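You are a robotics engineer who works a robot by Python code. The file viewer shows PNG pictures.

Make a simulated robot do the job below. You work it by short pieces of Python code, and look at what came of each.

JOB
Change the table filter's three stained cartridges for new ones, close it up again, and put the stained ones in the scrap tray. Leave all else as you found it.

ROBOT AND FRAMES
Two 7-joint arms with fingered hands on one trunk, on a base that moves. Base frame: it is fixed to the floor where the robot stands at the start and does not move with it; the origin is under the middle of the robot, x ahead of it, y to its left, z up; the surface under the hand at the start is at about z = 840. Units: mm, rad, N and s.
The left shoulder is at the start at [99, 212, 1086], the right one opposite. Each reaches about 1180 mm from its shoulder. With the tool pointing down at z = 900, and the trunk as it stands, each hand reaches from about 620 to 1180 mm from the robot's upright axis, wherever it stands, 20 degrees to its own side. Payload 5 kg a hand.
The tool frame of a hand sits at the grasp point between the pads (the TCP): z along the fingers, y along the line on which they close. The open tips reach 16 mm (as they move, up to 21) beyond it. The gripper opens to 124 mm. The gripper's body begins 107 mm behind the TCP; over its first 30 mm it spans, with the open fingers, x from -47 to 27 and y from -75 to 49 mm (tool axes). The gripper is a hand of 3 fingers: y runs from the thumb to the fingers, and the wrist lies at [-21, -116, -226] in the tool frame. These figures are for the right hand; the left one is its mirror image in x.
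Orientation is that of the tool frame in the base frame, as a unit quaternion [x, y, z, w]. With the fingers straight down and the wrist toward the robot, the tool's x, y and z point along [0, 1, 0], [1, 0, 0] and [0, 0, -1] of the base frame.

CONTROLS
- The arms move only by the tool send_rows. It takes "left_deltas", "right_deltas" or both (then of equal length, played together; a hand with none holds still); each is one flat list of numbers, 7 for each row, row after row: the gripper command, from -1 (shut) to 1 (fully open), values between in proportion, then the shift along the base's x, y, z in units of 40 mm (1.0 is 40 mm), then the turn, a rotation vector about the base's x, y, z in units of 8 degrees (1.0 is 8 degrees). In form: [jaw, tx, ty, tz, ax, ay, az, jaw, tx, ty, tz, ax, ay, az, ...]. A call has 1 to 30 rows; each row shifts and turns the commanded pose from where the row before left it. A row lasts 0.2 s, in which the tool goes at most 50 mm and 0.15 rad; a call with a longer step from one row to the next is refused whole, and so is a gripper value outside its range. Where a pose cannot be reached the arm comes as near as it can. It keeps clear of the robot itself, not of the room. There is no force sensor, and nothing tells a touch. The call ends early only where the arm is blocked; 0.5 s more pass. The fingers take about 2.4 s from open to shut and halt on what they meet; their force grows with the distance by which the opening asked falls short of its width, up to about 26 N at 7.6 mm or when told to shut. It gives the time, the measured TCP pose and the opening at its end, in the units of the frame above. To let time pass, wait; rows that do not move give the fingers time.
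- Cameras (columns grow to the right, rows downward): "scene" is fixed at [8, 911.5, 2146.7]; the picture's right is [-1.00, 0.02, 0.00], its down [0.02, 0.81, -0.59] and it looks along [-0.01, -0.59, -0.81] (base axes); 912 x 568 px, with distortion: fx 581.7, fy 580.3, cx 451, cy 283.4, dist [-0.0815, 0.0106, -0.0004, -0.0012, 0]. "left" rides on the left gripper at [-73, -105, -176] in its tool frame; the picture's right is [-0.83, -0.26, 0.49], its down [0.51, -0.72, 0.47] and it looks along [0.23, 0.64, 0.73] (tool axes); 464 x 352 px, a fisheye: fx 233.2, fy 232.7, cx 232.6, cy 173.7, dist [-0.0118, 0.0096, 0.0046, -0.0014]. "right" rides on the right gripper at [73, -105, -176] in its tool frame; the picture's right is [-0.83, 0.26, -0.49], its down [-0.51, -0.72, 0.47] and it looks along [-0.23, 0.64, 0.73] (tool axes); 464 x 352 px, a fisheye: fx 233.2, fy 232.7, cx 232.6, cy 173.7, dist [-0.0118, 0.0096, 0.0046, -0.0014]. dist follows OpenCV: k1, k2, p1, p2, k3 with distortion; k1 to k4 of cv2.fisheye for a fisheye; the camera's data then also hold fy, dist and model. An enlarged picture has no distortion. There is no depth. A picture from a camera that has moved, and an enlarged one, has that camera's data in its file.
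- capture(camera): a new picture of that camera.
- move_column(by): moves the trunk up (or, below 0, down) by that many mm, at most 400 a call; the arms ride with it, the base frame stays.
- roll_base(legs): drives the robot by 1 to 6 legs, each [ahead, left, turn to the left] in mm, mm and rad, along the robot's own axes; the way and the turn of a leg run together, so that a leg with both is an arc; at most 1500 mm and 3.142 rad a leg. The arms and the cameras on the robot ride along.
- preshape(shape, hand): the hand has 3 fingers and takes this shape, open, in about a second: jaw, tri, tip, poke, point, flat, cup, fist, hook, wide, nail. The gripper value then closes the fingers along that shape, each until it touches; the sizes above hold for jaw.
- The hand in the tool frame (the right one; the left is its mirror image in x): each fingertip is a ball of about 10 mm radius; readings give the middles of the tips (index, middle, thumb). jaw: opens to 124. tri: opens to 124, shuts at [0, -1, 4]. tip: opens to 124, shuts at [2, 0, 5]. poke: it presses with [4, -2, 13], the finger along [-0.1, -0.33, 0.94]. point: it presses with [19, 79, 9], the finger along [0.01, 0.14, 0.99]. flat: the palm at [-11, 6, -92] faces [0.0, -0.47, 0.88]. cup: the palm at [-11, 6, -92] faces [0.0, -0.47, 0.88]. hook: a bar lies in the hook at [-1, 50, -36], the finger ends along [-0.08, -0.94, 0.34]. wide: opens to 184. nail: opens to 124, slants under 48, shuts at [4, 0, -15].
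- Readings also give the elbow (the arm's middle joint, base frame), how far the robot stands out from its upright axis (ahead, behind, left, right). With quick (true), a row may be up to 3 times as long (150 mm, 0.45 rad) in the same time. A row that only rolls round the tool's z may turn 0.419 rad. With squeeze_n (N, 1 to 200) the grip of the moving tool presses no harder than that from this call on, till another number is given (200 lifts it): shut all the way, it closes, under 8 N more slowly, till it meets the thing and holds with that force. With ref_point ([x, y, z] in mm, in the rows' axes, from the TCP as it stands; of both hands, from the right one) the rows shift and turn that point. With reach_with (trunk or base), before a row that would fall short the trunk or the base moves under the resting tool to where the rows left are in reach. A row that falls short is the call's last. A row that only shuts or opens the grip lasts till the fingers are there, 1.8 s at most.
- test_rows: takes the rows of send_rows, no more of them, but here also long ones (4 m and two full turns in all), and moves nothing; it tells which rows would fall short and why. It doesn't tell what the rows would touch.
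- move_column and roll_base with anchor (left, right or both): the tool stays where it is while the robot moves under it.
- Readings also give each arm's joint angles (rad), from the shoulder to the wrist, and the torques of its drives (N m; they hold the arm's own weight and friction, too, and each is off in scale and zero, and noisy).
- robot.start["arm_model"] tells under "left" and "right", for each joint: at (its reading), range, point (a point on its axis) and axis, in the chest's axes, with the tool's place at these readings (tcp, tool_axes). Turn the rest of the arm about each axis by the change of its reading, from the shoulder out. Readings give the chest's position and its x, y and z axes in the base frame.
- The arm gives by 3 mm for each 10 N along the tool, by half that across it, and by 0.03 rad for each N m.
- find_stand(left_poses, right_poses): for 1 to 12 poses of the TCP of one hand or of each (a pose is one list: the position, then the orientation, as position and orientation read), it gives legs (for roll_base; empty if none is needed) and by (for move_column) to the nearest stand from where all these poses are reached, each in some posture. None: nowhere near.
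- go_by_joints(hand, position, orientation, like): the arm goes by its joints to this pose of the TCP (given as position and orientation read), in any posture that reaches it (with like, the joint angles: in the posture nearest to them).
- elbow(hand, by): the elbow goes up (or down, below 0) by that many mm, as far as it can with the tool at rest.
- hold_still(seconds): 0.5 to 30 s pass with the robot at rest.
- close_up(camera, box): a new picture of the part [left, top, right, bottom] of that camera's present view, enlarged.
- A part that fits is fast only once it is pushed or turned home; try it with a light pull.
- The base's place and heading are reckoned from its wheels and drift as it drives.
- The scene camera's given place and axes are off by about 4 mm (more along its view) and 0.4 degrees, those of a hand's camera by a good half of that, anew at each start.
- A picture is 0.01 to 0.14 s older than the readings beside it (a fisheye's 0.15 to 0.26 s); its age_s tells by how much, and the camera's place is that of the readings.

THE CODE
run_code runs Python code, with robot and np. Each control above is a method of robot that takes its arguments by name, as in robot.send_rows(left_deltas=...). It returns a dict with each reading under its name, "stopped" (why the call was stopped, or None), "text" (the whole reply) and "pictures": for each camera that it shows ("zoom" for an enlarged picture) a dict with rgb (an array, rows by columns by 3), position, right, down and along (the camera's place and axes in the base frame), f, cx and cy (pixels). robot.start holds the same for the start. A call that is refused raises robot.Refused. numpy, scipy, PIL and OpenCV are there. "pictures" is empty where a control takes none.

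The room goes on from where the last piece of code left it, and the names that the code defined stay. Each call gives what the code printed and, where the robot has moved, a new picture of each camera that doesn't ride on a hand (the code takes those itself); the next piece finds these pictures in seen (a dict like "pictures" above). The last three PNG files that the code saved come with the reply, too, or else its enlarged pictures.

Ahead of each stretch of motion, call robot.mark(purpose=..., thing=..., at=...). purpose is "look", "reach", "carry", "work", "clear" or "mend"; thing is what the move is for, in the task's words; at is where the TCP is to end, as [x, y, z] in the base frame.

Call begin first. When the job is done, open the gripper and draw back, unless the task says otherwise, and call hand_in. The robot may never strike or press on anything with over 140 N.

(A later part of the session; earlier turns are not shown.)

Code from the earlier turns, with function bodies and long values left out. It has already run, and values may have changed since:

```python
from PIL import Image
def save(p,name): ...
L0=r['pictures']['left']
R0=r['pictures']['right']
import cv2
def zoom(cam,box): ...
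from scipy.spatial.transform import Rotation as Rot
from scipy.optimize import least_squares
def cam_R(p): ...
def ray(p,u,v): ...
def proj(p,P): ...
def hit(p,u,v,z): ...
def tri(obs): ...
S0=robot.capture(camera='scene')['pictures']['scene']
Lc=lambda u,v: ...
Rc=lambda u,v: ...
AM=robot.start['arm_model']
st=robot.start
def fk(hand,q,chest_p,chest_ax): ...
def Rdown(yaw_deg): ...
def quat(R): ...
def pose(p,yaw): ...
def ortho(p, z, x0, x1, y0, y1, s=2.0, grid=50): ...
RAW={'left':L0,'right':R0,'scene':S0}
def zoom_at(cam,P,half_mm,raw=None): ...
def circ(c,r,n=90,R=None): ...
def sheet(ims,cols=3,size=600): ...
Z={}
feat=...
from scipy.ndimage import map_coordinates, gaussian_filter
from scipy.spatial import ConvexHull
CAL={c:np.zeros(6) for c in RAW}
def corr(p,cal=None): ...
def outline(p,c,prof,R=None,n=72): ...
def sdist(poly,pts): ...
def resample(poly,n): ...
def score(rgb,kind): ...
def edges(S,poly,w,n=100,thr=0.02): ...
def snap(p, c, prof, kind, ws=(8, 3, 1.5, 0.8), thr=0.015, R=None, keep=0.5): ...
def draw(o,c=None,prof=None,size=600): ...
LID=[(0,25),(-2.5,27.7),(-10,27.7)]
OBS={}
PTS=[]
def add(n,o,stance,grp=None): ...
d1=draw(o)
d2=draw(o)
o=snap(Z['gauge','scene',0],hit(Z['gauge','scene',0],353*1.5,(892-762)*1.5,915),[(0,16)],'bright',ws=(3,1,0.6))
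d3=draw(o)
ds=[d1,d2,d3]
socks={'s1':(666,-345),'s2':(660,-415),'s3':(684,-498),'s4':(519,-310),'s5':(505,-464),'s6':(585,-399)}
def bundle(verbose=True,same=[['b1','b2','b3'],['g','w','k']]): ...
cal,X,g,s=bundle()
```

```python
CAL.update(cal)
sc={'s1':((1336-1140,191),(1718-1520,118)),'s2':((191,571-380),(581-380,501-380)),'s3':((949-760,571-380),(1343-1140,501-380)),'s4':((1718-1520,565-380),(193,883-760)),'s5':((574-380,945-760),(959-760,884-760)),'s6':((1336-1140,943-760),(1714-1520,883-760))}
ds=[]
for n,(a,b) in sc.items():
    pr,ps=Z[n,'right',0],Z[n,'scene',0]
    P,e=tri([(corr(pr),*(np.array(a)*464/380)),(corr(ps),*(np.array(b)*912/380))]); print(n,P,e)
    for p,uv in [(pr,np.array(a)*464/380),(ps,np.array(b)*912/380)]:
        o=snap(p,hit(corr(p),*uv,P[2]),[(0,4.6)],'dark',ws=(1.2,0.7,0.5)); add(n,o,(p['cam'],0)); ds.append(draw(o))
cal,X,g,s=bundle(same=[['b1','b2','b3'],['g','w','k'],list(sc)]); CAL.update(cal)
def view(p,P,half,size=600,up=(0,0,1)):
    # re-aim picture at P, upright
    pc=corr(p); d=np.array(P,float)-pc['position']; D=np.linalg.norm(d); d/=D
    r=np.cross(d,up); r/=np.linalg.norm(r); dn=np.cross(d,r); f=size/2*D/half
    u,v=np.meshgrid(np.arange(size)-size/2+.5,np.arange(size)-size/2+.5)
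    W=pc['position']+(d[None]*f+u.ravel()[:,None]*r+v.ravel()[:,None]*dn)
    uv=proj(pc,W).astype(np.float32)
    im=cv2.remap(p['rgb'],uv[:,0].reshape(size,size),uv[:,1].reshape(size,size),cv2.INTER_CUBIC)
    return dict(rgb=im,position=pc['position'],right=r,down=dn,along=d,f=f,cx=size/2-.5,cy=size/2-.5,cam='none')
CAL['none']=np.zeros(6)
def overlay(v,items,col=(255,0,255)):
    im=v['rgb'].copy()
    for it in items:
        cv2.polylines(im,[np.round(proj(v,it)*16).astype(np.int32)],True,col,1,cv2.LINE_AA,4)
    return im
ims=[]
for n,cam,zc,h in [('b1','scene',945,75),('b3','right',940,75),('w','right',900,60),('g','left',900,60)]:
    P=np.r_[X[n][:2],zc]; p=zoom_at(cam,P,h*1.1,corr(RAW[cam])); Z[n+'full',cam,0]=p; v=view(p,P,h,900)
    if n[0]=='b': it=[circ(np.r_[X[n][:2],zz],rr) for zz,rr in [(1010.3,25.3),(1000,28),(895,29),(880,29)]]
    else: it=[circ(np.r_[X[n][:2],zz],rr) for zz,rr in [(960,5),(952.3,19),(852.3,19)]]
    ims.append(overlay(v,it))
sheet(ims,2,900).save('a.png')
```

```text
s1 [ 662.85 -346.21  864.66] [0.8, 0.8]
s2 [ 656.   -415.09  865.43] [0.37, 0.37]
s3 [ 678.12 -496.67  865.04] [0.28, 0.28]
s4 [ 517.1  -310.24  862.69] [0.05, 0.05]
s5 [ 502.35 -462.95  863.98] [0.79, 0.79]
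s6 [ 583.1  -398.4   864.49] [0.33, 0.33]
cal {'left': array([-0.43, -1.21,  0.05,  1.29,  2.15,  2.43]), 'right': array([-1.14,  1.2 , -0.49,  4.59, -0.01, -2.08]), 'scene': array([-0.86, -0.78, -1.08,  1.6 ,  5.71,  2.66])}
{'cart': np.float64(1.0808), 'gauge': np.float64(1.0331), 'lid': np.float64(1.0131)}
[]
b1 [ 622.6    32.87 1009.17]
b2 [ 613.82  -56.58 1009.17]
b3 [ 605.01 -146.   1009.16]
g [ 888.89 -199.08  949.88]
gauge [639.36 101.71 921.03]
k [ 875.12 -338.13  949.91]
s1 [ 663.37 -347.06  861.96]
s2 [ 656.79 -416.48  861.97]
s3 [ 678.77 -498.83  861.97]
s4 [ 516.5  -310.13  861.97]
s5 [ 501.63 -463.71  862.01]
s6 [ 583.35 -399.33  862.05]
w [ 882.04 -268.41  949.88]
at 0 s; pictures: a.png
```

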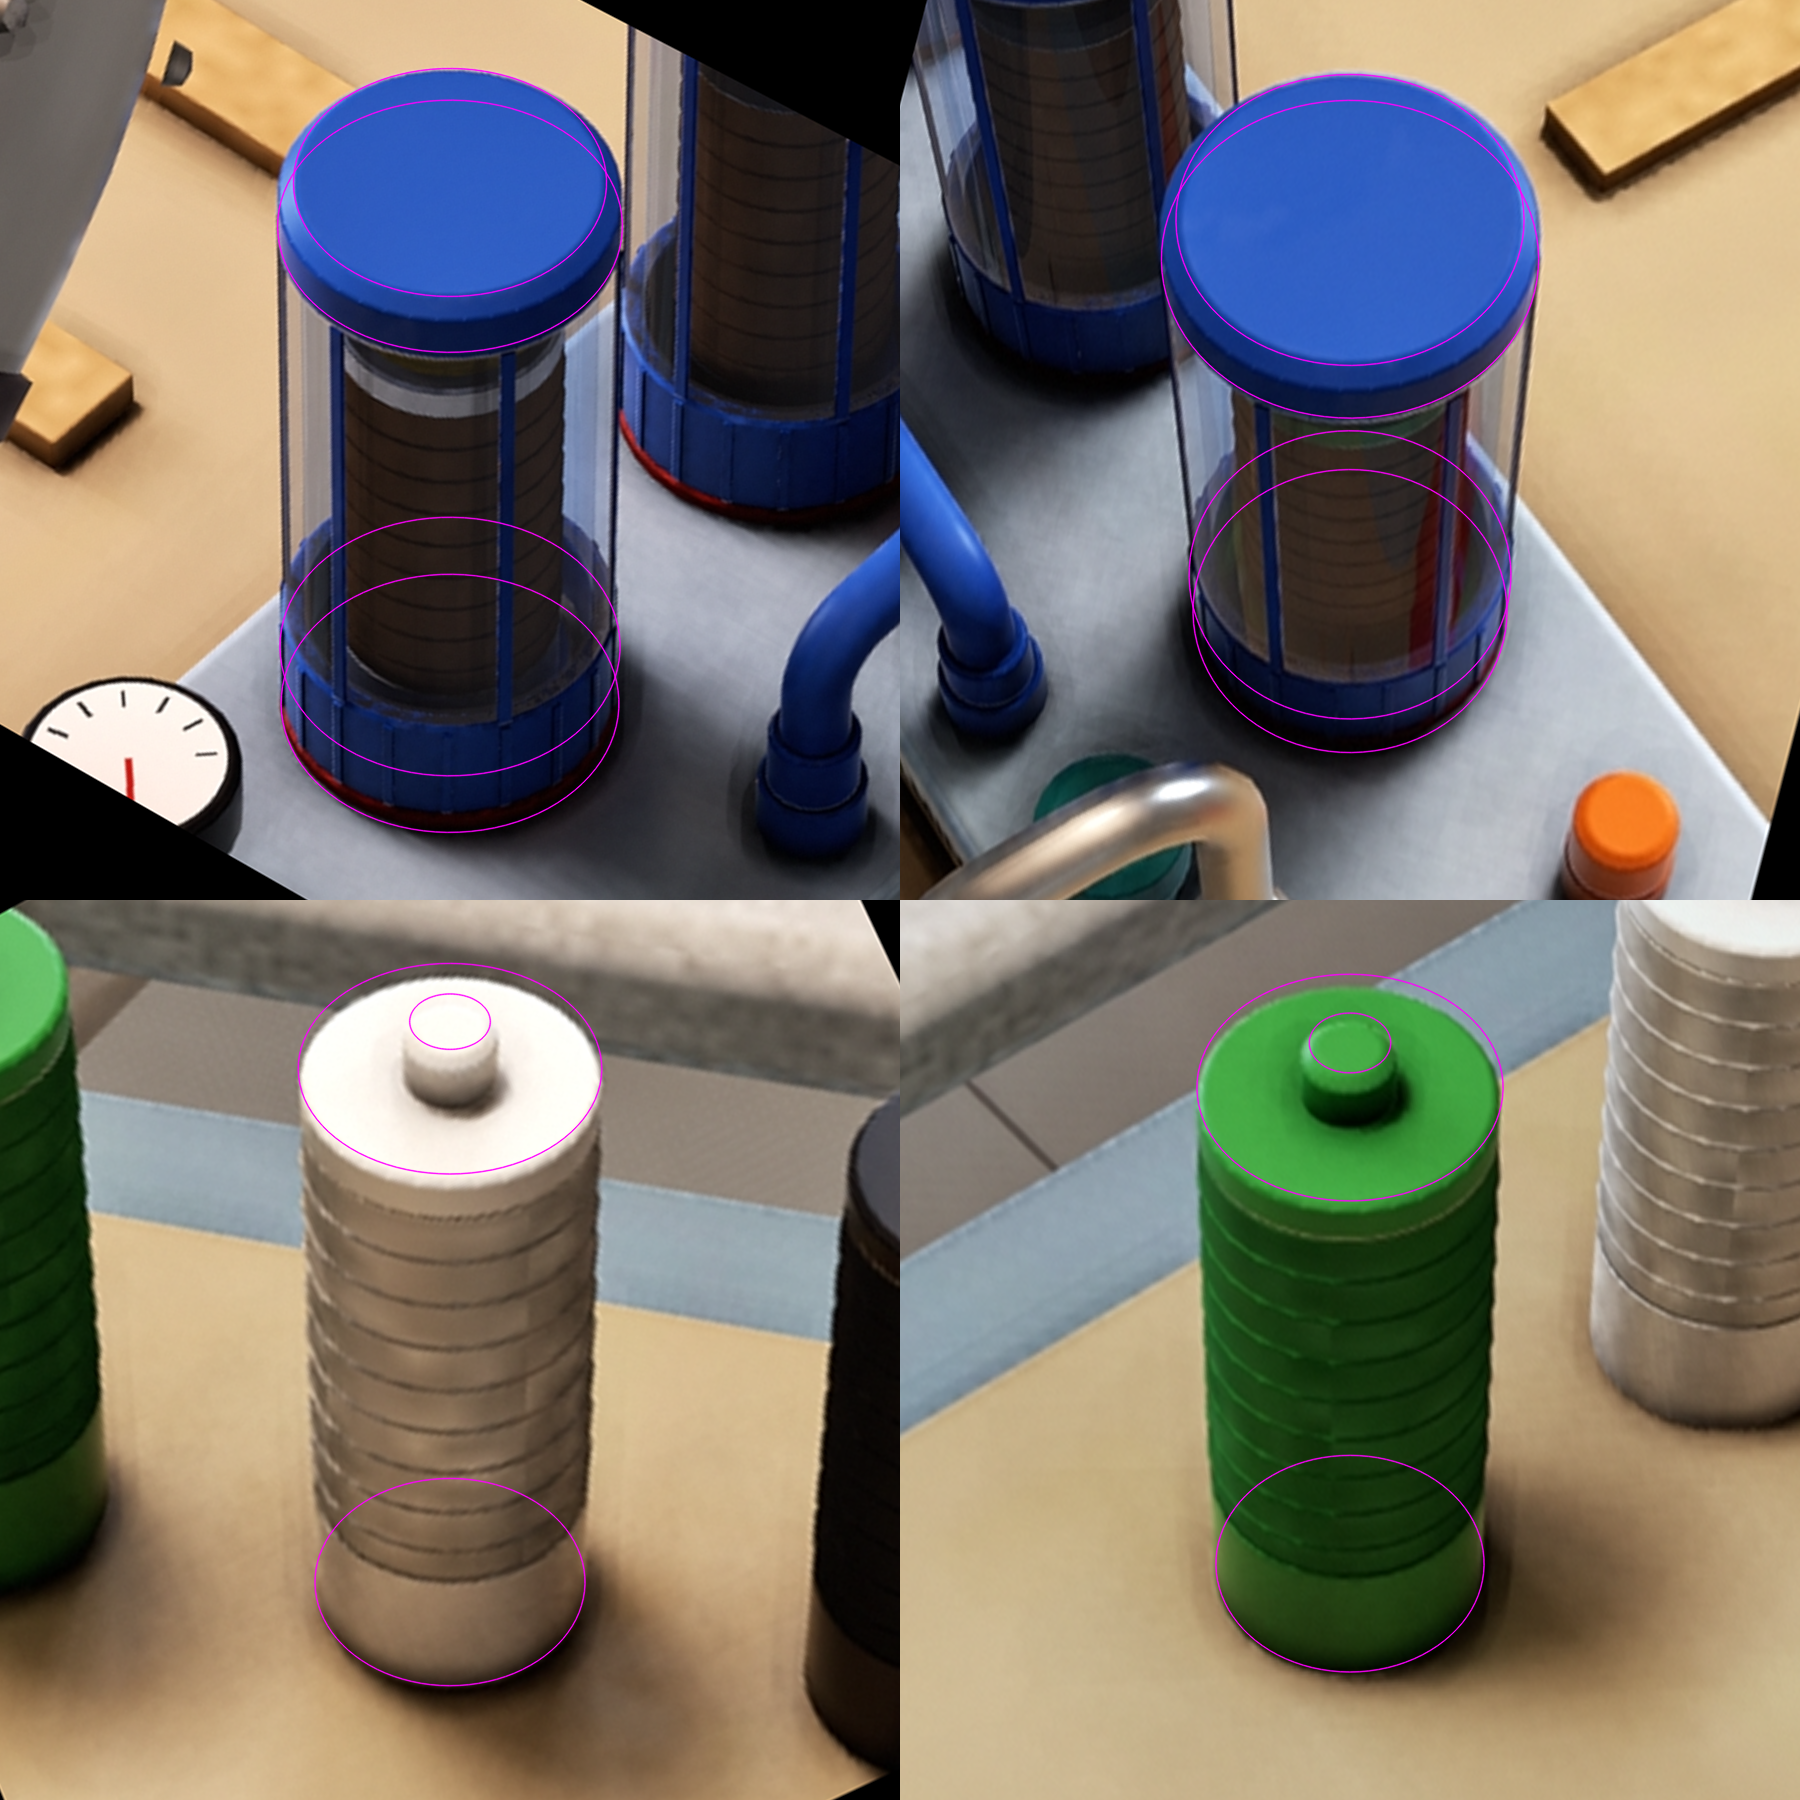

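```python
CMD={h:dict(p=np.array(st[h+'_position'],float),R=Rot.from_quat(st[h+'_orientation']).as_matrix(),gap=124.0) for h in ['left','right']}
LAST=st
def gv(gap): return float(np.clip(gap/62-1,-1,1))
def W(p,R=None,gap=None,v=42,r=40): return dict(p=np.array(p,float),R=R,gap=gap,v=v,r=r)
def plan(start,wps,acc=13.0):
    # rounded polyline, speeds in mm per row; returns list of (p,R,gap)
    P=[start['p']]+[w['p'] for w in wps]; Rs=[start['R']]; G=[start['gap']]
    for w in wps:
        Rs.append(Rs[-1] if w['R'] is None else w['R']); G.append(G[-1] if w['gap'] is None else w['gap'])
    n=len(wps); L=[max(np.linalg.norm(P[i+1]-P[i]),1e-6) for i in range(n)]
    rr=[0]+[min(wps[i-1]['r'],L[i-1]*(0.5 if i>1 else 0.8),L[i]*(0.5 if i<n-1 else 0.8)) for i in range(1,n)]+[0]
    pts=[];us=[]
    for i in range(n):
        a=rr[i]/L[i]; b=1-rr[i+1]/L[i]
        for t in np.linspace(a,b,max(8,int(L[i]*(b-a)/0.5)),endpoint=False): pts.append(P[i]+t*(P[i+1]-P[i])); us.append(i+t)
        if i<n-1 and rr[i+1]>0:
            c=rr[i+1]/L[i+1]; A=P[i]+b*(P[i+1]-P[i]); C=P[i+1]+c*(P[i+2]-P[i+1])
            for t in np.linspace(0,1,max(8,int(rr[i+1]*4)),endpoint=False):
                pts.append((1-t)**2*A+2*t*(1-t)*P[i+1]+t*t*C); us.append((1-t)**2*(i+b)+2*t*(1-t)*(i+1)+t*t*(i+1+c))
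    pts.append(P[-1]); us.append(n); pts=np.array(pts); us=np.array(us)
    seg=np.minimum(us.astype(int),n-1); ang=[Rot.from_matrix(Rs[i+1]@Rs[i].T).as_rotvec() for i in range(n)]
    ds=np.maximum(np.linalg.norm(np.diff(pts,axis=0),axis=1),np.diff(us)*np.array([np.linalg.norm(ang[k]) for k in seg[:-1]])*380)+1e-9
    v=np.array([wps[k]['v'] for k in seg],float)
    T=np.diff(pts,axis=0)/ds[:,None]; kap=np.r_[0,np.linalg.norm(np.diff(T,axis=0),axis=1)/ds[1:],0]
    v=np.minimum(v,np.maximum(3,np.sqrt(1.3*acc/np.maximum(kap,1e-9)))); v[0]=v[-1]=0
    for i in range(1,len(v)): v[i]=min(v[i],np.sqrt(v[i-1]**2+2*acc*ds[i-1]))
    for i in range(len(v)-2,-1,-1): v[i]=min(v[i],np.sqrt(v[i+1]**2+2*acc*ds[i]))
    t=np.r_[0,np.cumsum(2*ds/(v[1:]+v[:-1]+1e-9))]; N=max(1,int(np.ceil(t[-1]-0.05))); out=[]
    for tt in np.linspace(0,t[-1],N+1)[1:]:
        u=np.interp(tt,t,us); k=min(int(u),n-1); f=u-k
        out.append((np.array([np.interp(tt,t,pts[:,j]) for j in range(3)]),Rot.from_rotvec(ang[k]*f).as_matrix()@Rs[k],G[k]+f*(G[k+1]-G[k])))
    return out
def hold(s,n,gap=None):
    if isinstance(s,dict): s=(s['p'],s['R'],s['gap'])
    return [(s[0],s[1],s[2] if gap is None else gap)]*n
def asd(s): return dict(p=s[0].copy(),R=s[1].copy(),gap=s[2])
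def rows(start,tr):
    p,R=start['p'],start['R']; out=[]
    for q,Rq,g in tr:
        out+=[gv(g)]+list((q-p)/40)+list(Rot.from_matrix(Rq@R.T).as_rotvec()/np.radians(8)); p,R=q,Rq
    return [float(x) for x in out]
def status(r,hands=('left','right')):
    for h in hands:
        p=np.array(r[h+'_position']); R=Rot.from_quat(r[h+'_orientation']).as_matrix()
        print(h,'at',p,'meas-cmd',p-CMD[h]['p'],'rot mrad',Rot.from_matrix(R@CMD[h]['R'].T).as_rotvec()*1e3,'gap',r[h+'_finger_gap'],'\n   tips',r[h+'_fingertips'],'q',r[h+'_joint angles'],'elbow',r[h+'_elbow'])
    print('t',r['time_s'],'chest',r['chest position'],'base',r['robot x, y, heading'],'stopped',r['stopped'])
def run(left=None,right=None,test=False,quiet=False,**kw):
    global LAST
    tr={h:list(t) for h,t in [('left',left),('right',right)] if t}
    n=max(len(t) for t in tr.values())
    for h in tr: tr[h]+=hold(tr[h][-1],n-len(tr[h]))
    if test:
        k=int(np.ceil(n/30))
        r=robot.test_rows(**{h+'_deltas':rows(CMD[h],t[::-1][::k][::-1]) for h,t in tr.items()}); print(n,'rows:',r['text']); return r
    nch=int(np.ceil(n/30)); sz=int(np.ceil(n/nch))
    for i in range(0,n,sz):
        r=robot.send_rows(**{h+'_deltas':rows(CMD[h],t[i:i+sz]) for h,t in tr.items()},**kw); LAST=r
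        for h,t in tr.items(): CMD[h]=asd(t[i:i+sz][-1])
        if r['stopped']:
            print(r['text']); raise RuntimeError('stopped: '+str(r['stopped']))
    if not quiet: status(r,list(tr))
    return r
YAW=-5.6
RL=Rdown(-15); RR=Rdown(5)
def tcp_for(hand,axis_xy,z,R,off=None):
    o=np.array(off if off is not None else ([3,0.5,0] if hand=='left' else [-3,0.5,0]),float)
    return np.r_[axis_xy[:2],z]-R@o
for yaw in (-5.6,-20):
    R=Rdown(yaw)
    for n in ['b1','b3']:
        tr=plan(CMD['left'],[W(tcp_for('left',X[n],1060,R),R),W(tcp_for('left',X[n],990,R)),W(tcp_for('left',X[n],1130,R)),W([850,40 if n=='b1' else -100,1100]),W([850,40 if n=='b1' else -100,960])])
        run(left=tr,test=True)
for yaw in (-5.6,10):
    R=Rdown(yaw)
    tr=plan(CMD['right'],[W(tcp_for('right',X['b3'],1080,R),R),W(tcp_for('right',X['b3'],955,R)),W([880,-268,1060]),W([880,-268,925]),W([840,-485,1000])])
    run(right=tr,test=True)
```

```text
27 rows: every row is in reach
left fingertips at the last pose, as now bent (base frame): [[920.0, 24.0, 955.0], [923.0, 49.0, 954.0], [779.0, 47.0, 957.0]]
31 rows: every row is in reach
left fingertips at the last pose, as now bent (base frame): [[920.0, -116.0, 955.0], [923.0, -91.0, 954.0], [779.0, -93.0, 957.0]]
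29 rows: every row is in reach
left fingertips at the last pose, as now bent (base frame): [[914.0, 7.0, 955.0], [923.0, 31.0, 954.0], [783.0, 64.0, 957.0]]
31 rows: every row is in reach
left fingertips at the last pose, as now bent (base frame): [[914.0, -133.0, 955.0], [923.0, -110.0, 954.0], [783.0, -76.0, 957.0]]
33 rows: every row is in reach
right fingertips at the last pose, as now bent (base frame): [[911.0, -483.0, 996.0], [909.0, -508.0, 995.0], [768.0, -478.0, 998.0]]
33 rows: every row is in reach
right fingertips at the last pose, as now bent (base frame): [[908.0, -464.0, 996.0], [913.0, -488.0, 995.0], [769.0, -498.0, 998.0]]
at 0 s; pictures: scene
```

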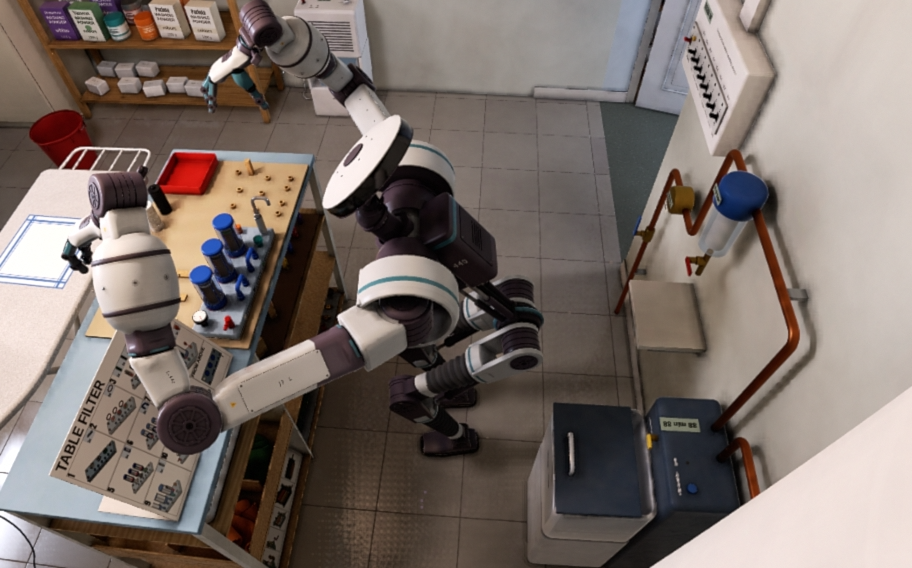

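```python
S0c=corr(S0); L0c=corr(L0); R0c=corr(R0)
zl=zoom('left',[80,270,330,352]); zl['cam']='left'; zs=zoom('scene',[40,310,240,530]); zs['cam']='scene'
zl,zs=corr(zl),corr(zs)
TL=tri([(zl,42,206),(zs,192,426)]); BR=tri([(zl,434,271),(zs,680,113)]); BL=tri([(zl,186,306),(zs,531,533)])
print(TL,BR,BL); TRc=TL[0]+BR[0]-BL[0]; print('TR',TRc,proj(zl,TRc))
SH=np.array([TL[0],TRc,BR[0],BL[0]])
a=zoom_at('scene',[520,-215,970],75,S0c); b=zoom_at('right',[520,-215,970],75,R0c)
Z['tap_s'],Z['tap_r']=a,b
c=zoom_at('scene',[840,-485,870],100,S0c); d=zoom_at('right',[840,-485,870],110,R0c)
Z['tray_s'],Z['tray_r']=c,d
Image.fromarray(np.vstack([np.hstack([a['rgb'],np.pad(b['rgb'],((0,108),(0,0),(0,0)))]),np.hstack([c['rgb'],np.pad(d['rgb'],((0,108),(0,0),(0,0)))])])).save('a.png')
```

```text
(array([ 752.08,  576.5 , 1108.  ]), [1.07, 1.07]) (array([559.23, 176.58, 846.02]), [0.24, 0.24]) (array([602.82, 591.45, 848.12]), [0.33, 0.33])
TR [ 708.48  161.63 1105.9 ] [[315.22 112.52]]
at 0 s; pictures: a.png
```

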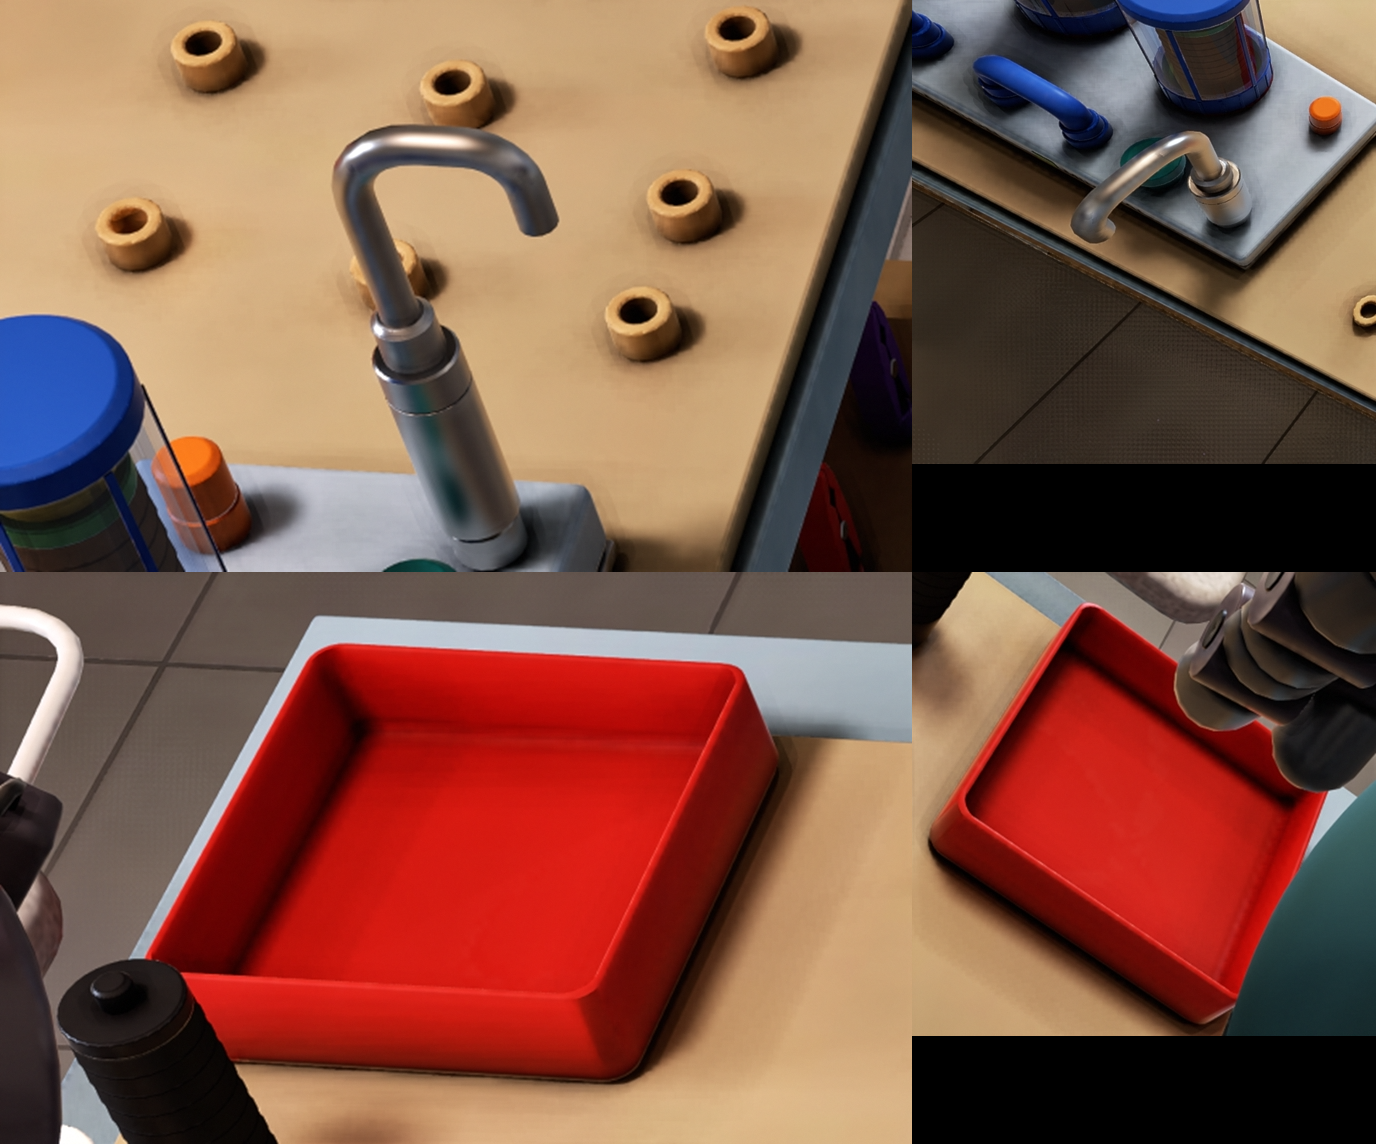

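```python
a,b,c,d=[corr(Z[k]) for k in ['tap_s','tap_r','tray_s','tray_r']]
print('tap tip',tri([(a,541,222),(b,1101-912,232)])); print('tap bend',tri([(a,365,160),(b,1195-912,147)]))
t1=tri([(c,592,991-572),(d,962-912,806-572)]); print('tray near-left top',t1)
zt=t1[0][2]
print([hit(c,u,v-572,zt) for u,v in [(596,996),(742,664),(320,644),(140,970)]])
print('tray bottom',hit(c,637,1080-572,852),hit(d,929-912,850-572,852))
CH=np.array(st['chest position']); CA=np.array(st['chest axes'])
def ik(hand,p,R,q0,elbow_z=None,ch=None,ca=None):
    ch=CH if ch is None else ch; ca=CA if ca is None else ca
    lo,hi=np.array(AM[hand]['range']).T; q0=np.clip(q0,lo+1e-3,hi-1e-3)
    def res(q):
        t,Rt,pts,_=fk(hand,q,ch,ca)
        return np.r_[t-p,Rot.from_matrix(Rt@R.T).as_rotvec()*300,(q-q0)*0.5,[] if elbow_z is None else [(pts[3,2]-elbow_z)*0.05]]
    q=least_squares(res,q0,bounds=(lo,hi)).x; t,Rt,pts,_=fk(hand,q,ch,ca); return q,pts,np.linalg.norm(t-p)
u,v=np.meshgrid(np.linspace(0,1,30),np.linspace(0,1,30)); SHP=SH[0]+u.reshape(-1,1)*(SH[1]-SH[0])+v.reshape(-1,1)*(SH[3]-SH[0])
def clear(pts):
    t=np.linspace(0,1,30)[:,None]; F=pts[3]+t*(pts[5]-pts[3]); D=np.linalg.norm(F[:,None]-SHP[None],axis=2).min(1); return D.min().round(),(D.argmin()/29).round(2)
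for yaw in (-5.6,-20):
  for P in [(622,33,994),(622,33,1125),(605,-146,994),(850,40,962),(850,-20,962),(840,-100,962),(745,-160,962)]:
    out=[]
    for ez in (None,1050,1150,1250):
        q,pts,e=ik('left',np.array(P,float),Rdown(yaw),np.array(st['left_joint angles']),ez); out.append((pts[3].round().tolist(),float(q[5].round(2)),float(clear(pts)[0])))
    print(yaw,P,out)
```

```text
tap tip (array([ 489.77, -205.56, 1003.85]), [0.36, 0.36])
tap bend (array([ 530.67, -213.22, 1018.62]), [0.64, 0.64])
tray near-left top (array([ 770.74, -401.94,  890.62]), [1.01, 1.01])
[array([ 767.75, -399.01,  890.62]), array([ 756.58, -555.76,  890.62]), array([ 900.57, -568.97,  890.62]), array([ 916.28, -414.01,  890.62])]
tray bottom [ 768.56 -400.33  852.  ] [ 768.5  -403.19  852.  ]
-5.6 (622, 33, 994) [([505.0, 451.0, 1001.0], -1.96, 149.0), ([497.0, 475.0, 1050.0], -1.85, 182.0), ([474.0, 502.0, 1150.0], -1.62, 229.0), ([442.0, 503.0, 1249.0], -1.39, 242.0)]
-5.6 (622, 33, 1125) [([520.0, 438.0, 1111.0], -2.01, 189.0), ([520.0, 438.0, 1110.0], -2.01, 189.0), ([503.0, 461.0, 1150.0], -1.9, 225.0), ([450.0, 493.0, 1249.0], -1.63, 307.0)]
-5.6 (605, -146, 994) [([570.0, 284.0, 1039.0], -2.01, 97.0), ([570.0, 288.0, 1050.0], -1.98, 103.0), ([561.0, 319.0, 1150.0], -1.77, 163.0), ([534.0, 327.0, 1250.0], -1.54, 232.0)]
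-5.6 (850, 40, 962) [([524.0, 414.0, 1002.0], -1.63, 43.0), ([521.0, 434.0, 1050.0], -1.53, 54.0), ([509.0, 451.0, 1150.0], -1.31, 77.0), ([490.0, 435.0, 1249.0], -1.07, 97.0)]
-5.6 (850, -20, 962) [([544.0, 369.0, 1008.0], -1.64, 48.0), ([543.0, 386.0, 1050.0], -1.56, 54.0), ([533.0, 404.0, 1150.0], -1.34, 82.0), ([512.0, 390.0, 1249.0], -1.11, 113.0)]
-5.6 (840, -100, 962) [([563.0, 307.0, 1017.0], -1.66, 60.0), ([564.0, 321.0, 1050.0], -1.6, 67.0), ([556.0, 340.0, 1150.0], -1.39, 95.0), ([534.0, 327.0, 1249.0], -1.15, 139.0)]
-5.6 (745, -160, 962) [([568.0, 274.0, 1012.0], -1.8, 84.0), ([570.0, 289.0, 1050.0], -1.73, 97.0), ([563.0, 309.0, 1150.0], -1.53, 134.0), ([540.0, 302.0, 1249.0], -1.3, 180.0)]
-20 (622, 33, 994) [([489.0, 472.0, 992.0], -1.8, 159.0), ([479.0, 500.0, 1050.0], -1.67, 199.0), ([455.0, 525.0, 1150.0], -1.44, 223.0), ([423.0, 524.0, 1249.0], -1.2, 230.0)]
-20 (622, 33, 1125) [([520.0, 438.0, 1073.0], -1.94, 170.0), ([528.0, 420.0, 1052.0], -2.01, 151.0), ([486.0, 486.0, 1150.0], -1.72, 242.0), ([432.0, 515.0, 1249.0], -1.45, 305.0)]
-20 (605, -146, 994) [([563.0, 301.0, 1013.0], -1.89, 91.0), ([564.0, 319.0, 1050.0], -1.81, 110.0), ([553.0, 348.0, 1150.0], -1.59, 172.0), ([526.0, 355.0, 1249.0], -1.36, 233.0)]
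-20 (850, 40, 962) [([518.0, 424.0, 993.0], -1.52, 39.0), ([513.0, 449.0, 1050.0], -1.39, 52.0), ([500.0, 465.0, 1149.0], -1.16, 75.0), ([482.0, 448.0, 1249.0], -0.92, 91.0)]
-20 (850, -20, 962) [([538.0, 381.0, 999.0], -1.53, 37.0), ([536.0, 403.0, 1050.0], -1.42, 48.0), ([525.0, 420.0, 1149.0], -1.19, 76.0), ([506.0, 405.0, 1249.0], -0.95, 104.0)]
-20 (840, -100, 962) [([558.0, 322.0, 1007.0], -1.55, 52.0), ([558.0, 340.0, 1050.0], -1.46, 60.0), ([550.0, 359.0, 1150.0], -1.23, 88.0), ([529.0, 345.0, 1249.0], -0.99, 128.0)]
-20 (745, -160, 962) [([563.0, 295.0, 1003.0], -1.67, 82.0), ([565.0, 313.0, 1050.0], -1.57, 97.0), ([558.0, 333.0, 1150.0], -1.36, 130.0), ([535.0, 325.0, 1249.0], -1.13, 171.0)]
at 0 s; pictures: none, as the robot has not moved
```

```python
RL=Rdown(YAW); RR=Rdown(YAW)
robot.mark(purpose='reach',thing='sediment bowl',at=[622,30,994])
r=robot.move_column(by=250,anchor='both'); LAST=r; status(r); print(r['chest axes'],r['trunk travel left (down, up)'])
```

```text
left at [ 724.6  131.  1179.4] meas-cmd [-0.4 -0.7 -3.7] rot mrad [-0.    0.   -1.41] gap 123.5 
   tips [[-8.6, 71.1, 3.9], [16.0, 70.3, 5.4], [0.3, -72.1, 2.8]] q [1.569, 0.742, -1.066, 1.939, 0.911, -1.616, 1.011] elbow [402.2, 509.8, 1250.5]
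right at [ 563.9 -402.7 1182.7] meas-cmd [-1.   0.2 -2.7] rot mrad [-1.41  1.41  0.  ] gap 123.6 
   tips [[9.7, 71.4, 4.4], [-16.2, 72.5, 5.9], [-0.5, -71.9, 2.3]] q [1.023, 1.468, -0.529, 2.234, -1.923, 1.307, -2.4] elbow [105.7, -685.6, 1307.2]
t 4.3 chest [17.2, 0.5, 1344.6] base [-0.5, 0.4, 0.002] stopped None
[[0.9622, 0.0, -0.2723], [0.0, 1.0, 0.0], [0.2723, 0.0, 0.9622]] [-525.0, 38.0]
at 4 s; pictures: scene
```

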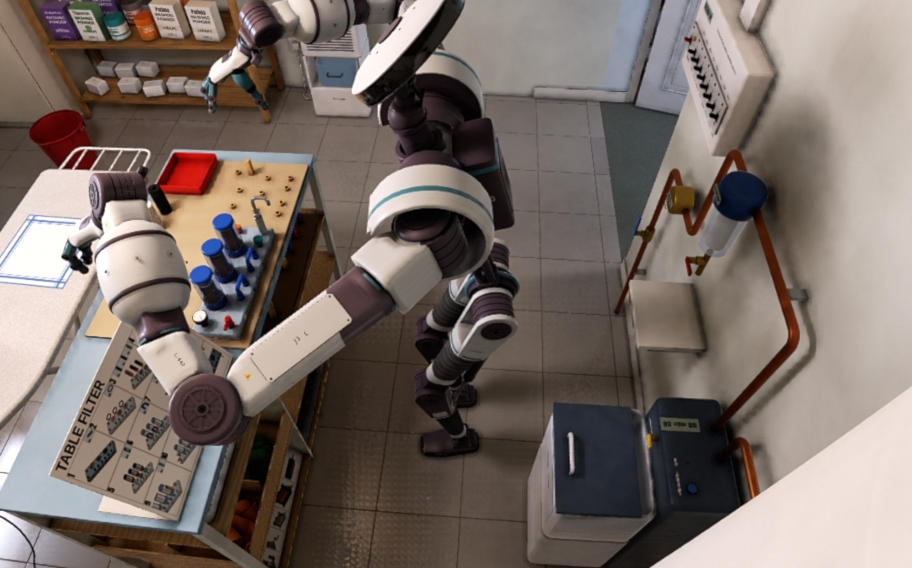

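```python
def sync(h):
    CMD[h]['p']=np.array(LAST[h+'_position'],float); CMD[h]['R']=Rot.from_quat(LAST[h+'_orientation']).as_matrix()
sync('left'); sync('right')
p=tcp_for('left',X['b1'],1045,RL)
robot.mark(purpose='reach',thing='sediment bowl',at=[622,30,994])
run(left=plan(CMD['left'],[W(p+[0,0,45],RL,95),W(p,gap=88)]))
def cap(cam):
    p=robot.capture(camera=cam)['pictures'][cam]; p['cam']=cam; RAW[cam]=p; return p
p=cap('left'); save(dict(rgb=cv2.resize(p['rgb'],None,fx=2.5,fy=2.5,interpolation=cv2.INTER_CUBIC)),'a.png')
```

```text
left at [ 622.2   31.2 1046.6] meas-cmd [0.39 1.27 1.6 ] rot mrad [-0.14 -2.82  2.98] gap 87.8 
   tips [[-8.3, 53.6, 5.2], [14.5, 54.7, 4.7], [-0.2, -53.5, 4.7]] q [1.381, 0.667, -1.218, 2.15, 0.679, -1.599, 1.21] elbow [398.1, 478.0, 1173.7]
t 6.5 chest [14.7, -0.1, 1346.5] base [-0.5, 0.4, 0.002] stopped None
at 6 s; pictures: scene, a.png
```

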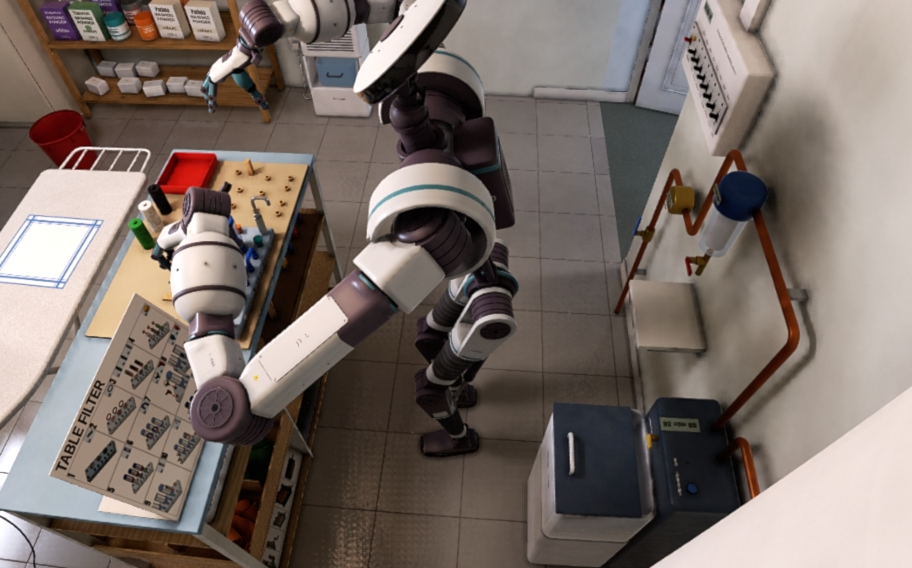

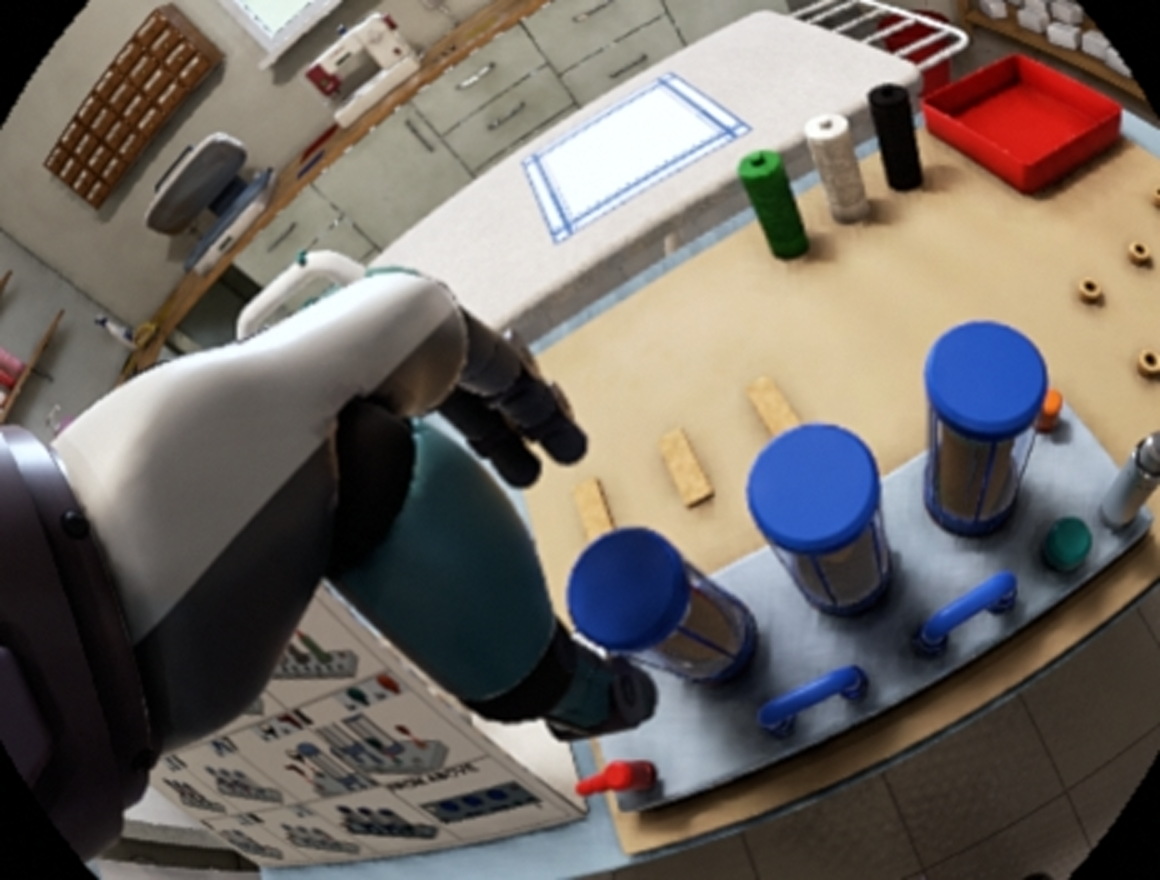

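```python
LID=[(0,25.3),(-2.5,28.05),(-10.1,28.05)]; CT=[(0,18.9)]
for o in PTS:
    if o['grp']=='lid': o['rng']*=28.05/27.7
    if o['grp']=='cart': o['rng']*=18.9/17.5
def look(cam,items,stance,addit=True):
    raw=corr(RAW[cam]); ds=[]; out={}
    for n in items:
        if n[0]=='b': prof,kind,h,ws,grp=LID,'blue',42,(3,1.5,0.8),'lid'
        elif n in 'gwk': prof,kind,h,ws,grp=CT,'any',28,(2,1,0.6),(None if n=='k' else 'cart')
        else: prof,kind,h,ws,grp=[(0,4.6)],'dark',18,(2,1,0.6),None
        z=zoom_at(cam,X[n],h,raw); o=snap(z,X[n],prof,kind,ws=ws); out[n]=o
        d=o['c']-X[n]; v=X[n]-raw['position']; v/=np.linalg.norm(v)
        print(n,cam,'lateral',d-v*(d@v),'range',round(d@v,1),len(o['E']),round(o['rms'],2))
        if addit: add(n,o,(cam,stance),grp)
        ds.append(draw(o))
    return out,ds
_,ds=look('left',['b1','b2','b3','g','w','s1','s2'],1)
cap('right'); _,d2=look('right',['b2','b3','g','w','s1','s4'],1)
cap('scene'); _,d3=look('scene',['g','w'],0)
SAME=[['b1','b2','b3'],['g','w','k'],list(sc)]
cal,X,g,s=bundle(same=SAME); CAL.update(cal)
sheet(ds+d2+d3,5,380).save('a.png')
z=zoom('scene',[125,295,185,355]); Image.fromarray(np.rot90(z['rgb'],-1)).save('b.png')
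```

```text
b1 left lateral [-0.72  1.15 -0.03] range 0.7 91 0.16
b2 left lateral [-0.46  1.2  -0.36] range 0.7 96 0.13
b3 left lateral [-0.31  1.05 -0.7 ] range 0.6 95 0.1
g left lateral [-0.03  1.43 -0.92] range 1.2 95 0.15
w left lateral [ 0.01  1.21 -1.03] range -5.3 100 0.12
s1 left lateral [-0.04  0.96 -0.86] range -52.0 98 0.04
s2 left lateral [-0.25  0.82 -0.98] range -53.3 99 0.04
b2 right lateral [-0.07  0.15  0.08] range 0.5 97 0.14
b3 right lateral [-0.13  0.23  0.06] range 1.7 91 0.09
g right lateral [0.12 0.17 0.17] range 1.2 92 0.18
w right lateral [0.05 0.04 0.06] range -2.9 100 0.08
s1 right lateral [0.29 0.03 0.12] range -65.4 98 0.09
s4 right lateral [0.52 0.16 0.07] range -67.7 100 0.17
g scene lateral [ 0.06  0.11 -0.06] range 9.5 96 0.15
w scene lateral [ 0.17  0.14 -0.01] range -14.3 99 0.11
cal {'left': array([-0.64, -1.93,  0.65,  0.23,  2.29,  0.64]), 'right': array([-1.57,  0.94, -0.03,  5.31,  0.08, -3.63]), 'scene': array([-2.61, -0.19, -1.83,  2.4 ,  5.08,  1.16])}
{'cart': np.float64(1.0021), 'gauge': np.float64(1.0335), 'lid': np.float64(0.9997)}
[('g', ('left', 0), np.float64(0.12), np.float64(-1.3)), ('s4', ('right', 0), np.float64(0.44), 0)]
b1 [ 623.52   33.6  1008.78]
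b2 [ 614.57  -55.87 1008.75]
b3 [ 605.59 -145.3  1008.72]
g [ 889.73 -198.79  949.2 ]
gauge [640.42 102.53 920.77]
k [ 875.6  -337.89  949.22]
s1 [ 663.92 -346.53  861.08]
s2 [ 657.07 -415.92  861.08]
s3 [ 678.98 -498.31  861.08]
s4 [ 517.09 -309.29  861.08]
s5 [ 501.83 -462.92  861.11]
s6 [ 583.69 -398.66  861.15]
w [ 882.72 -268.18  949.19]
at 6 s; pictures: a.png, b.png
```

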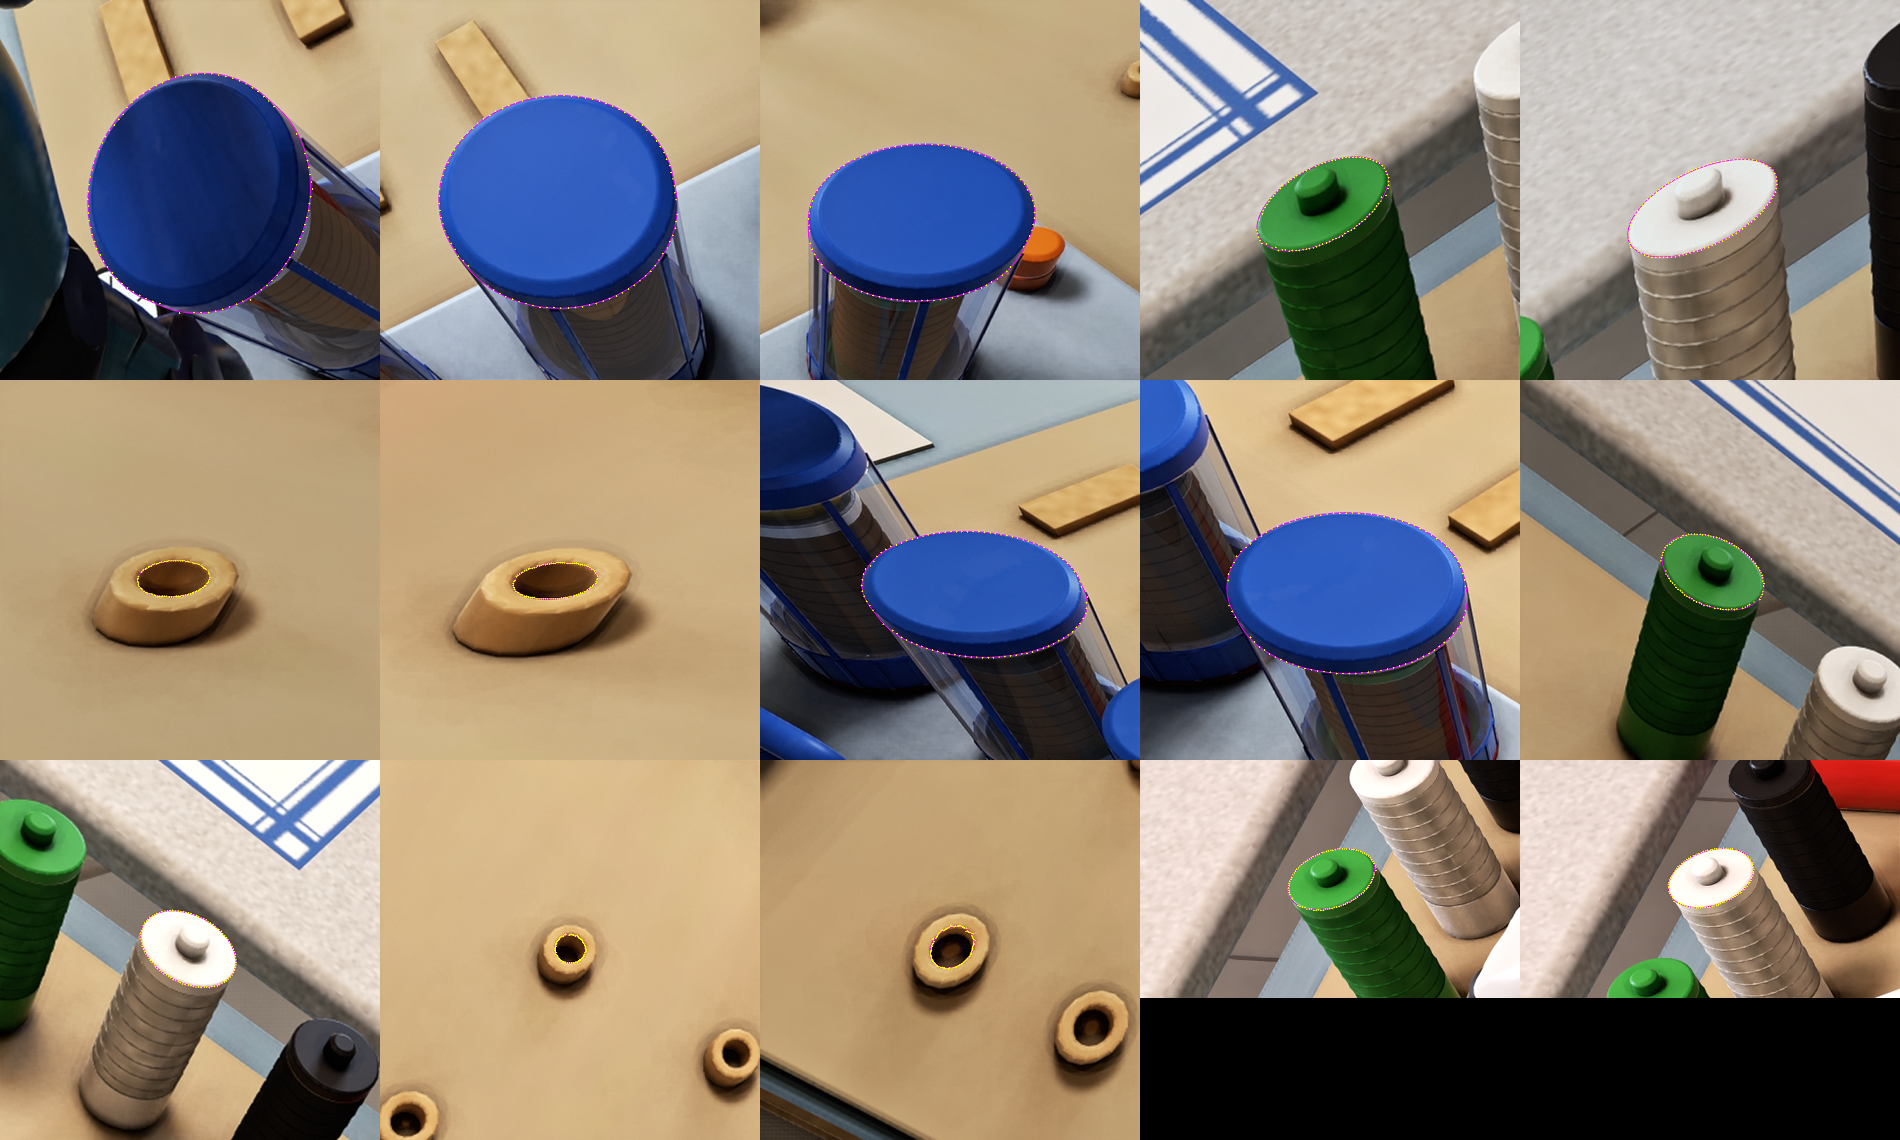

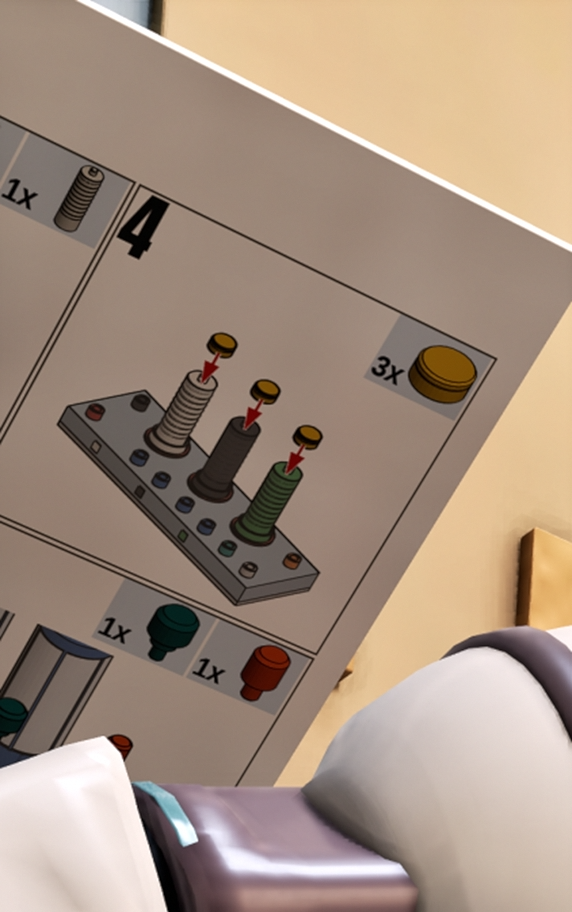

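```python
BIAS={'left':np.array([0.4,1.0,1.3]),'right':np.zeros(3)}
def meas(h): return np.array(LAST[h+'_position'],float),Rot.from_quat(LAST[h+'_orientation']).as_matrix()
RLc=Rot.from_rotvec([0,2e-3,-2e-3]).as_matrix()@RL
p=tcp_for('left',X['b1'],994,RL)-BIAS['left']
tr=plan(CMD['left'],[W(p,RLc,74,v=20)])
run(left=tr+hold(tr[-1],2,40))
p=cap('left'); save(dict(rgb=cv2.resize(p['rgb'],None,fx=2,fy=2,interpolation=cv2.INTER_CUBIC)),'a.png')
z=zoom_at('left',X['b1']+[0,0,-40],85,corr(p)); z2=zoom_at('right',X['b1']+[0,0,-40],85)
sheet([z['rgb'],z2['rgb']],2,800).save('b.png'); print(LAST['left_joint torques'])
```

```text
left at [622.1  30.6 996. ] meas-cmd [-0.23  0.94  3.3 ] rot mrad [ 1.2  -6.31  0.67] gap 45.4 
   tips [[-9.4, 33.4, 5.3], [15.7, 33.2, 4.3], [-1.4, -35.3, 3.5]] q [1.321, 0.674, -1.267, 2.124, 0.599, -1.527, 1.216] elbow [385.4, 482.9, 1155.1]
t 9.4 chest [14.9, -0.2, 1346.5] base [-0.5, 0.4, 0.002] stopped None
[32.52, 2.78, 14.66, 5.78, -1.04, 0.11, -0.35]
at 9 s; pictures: scene, a.png, b.png
```

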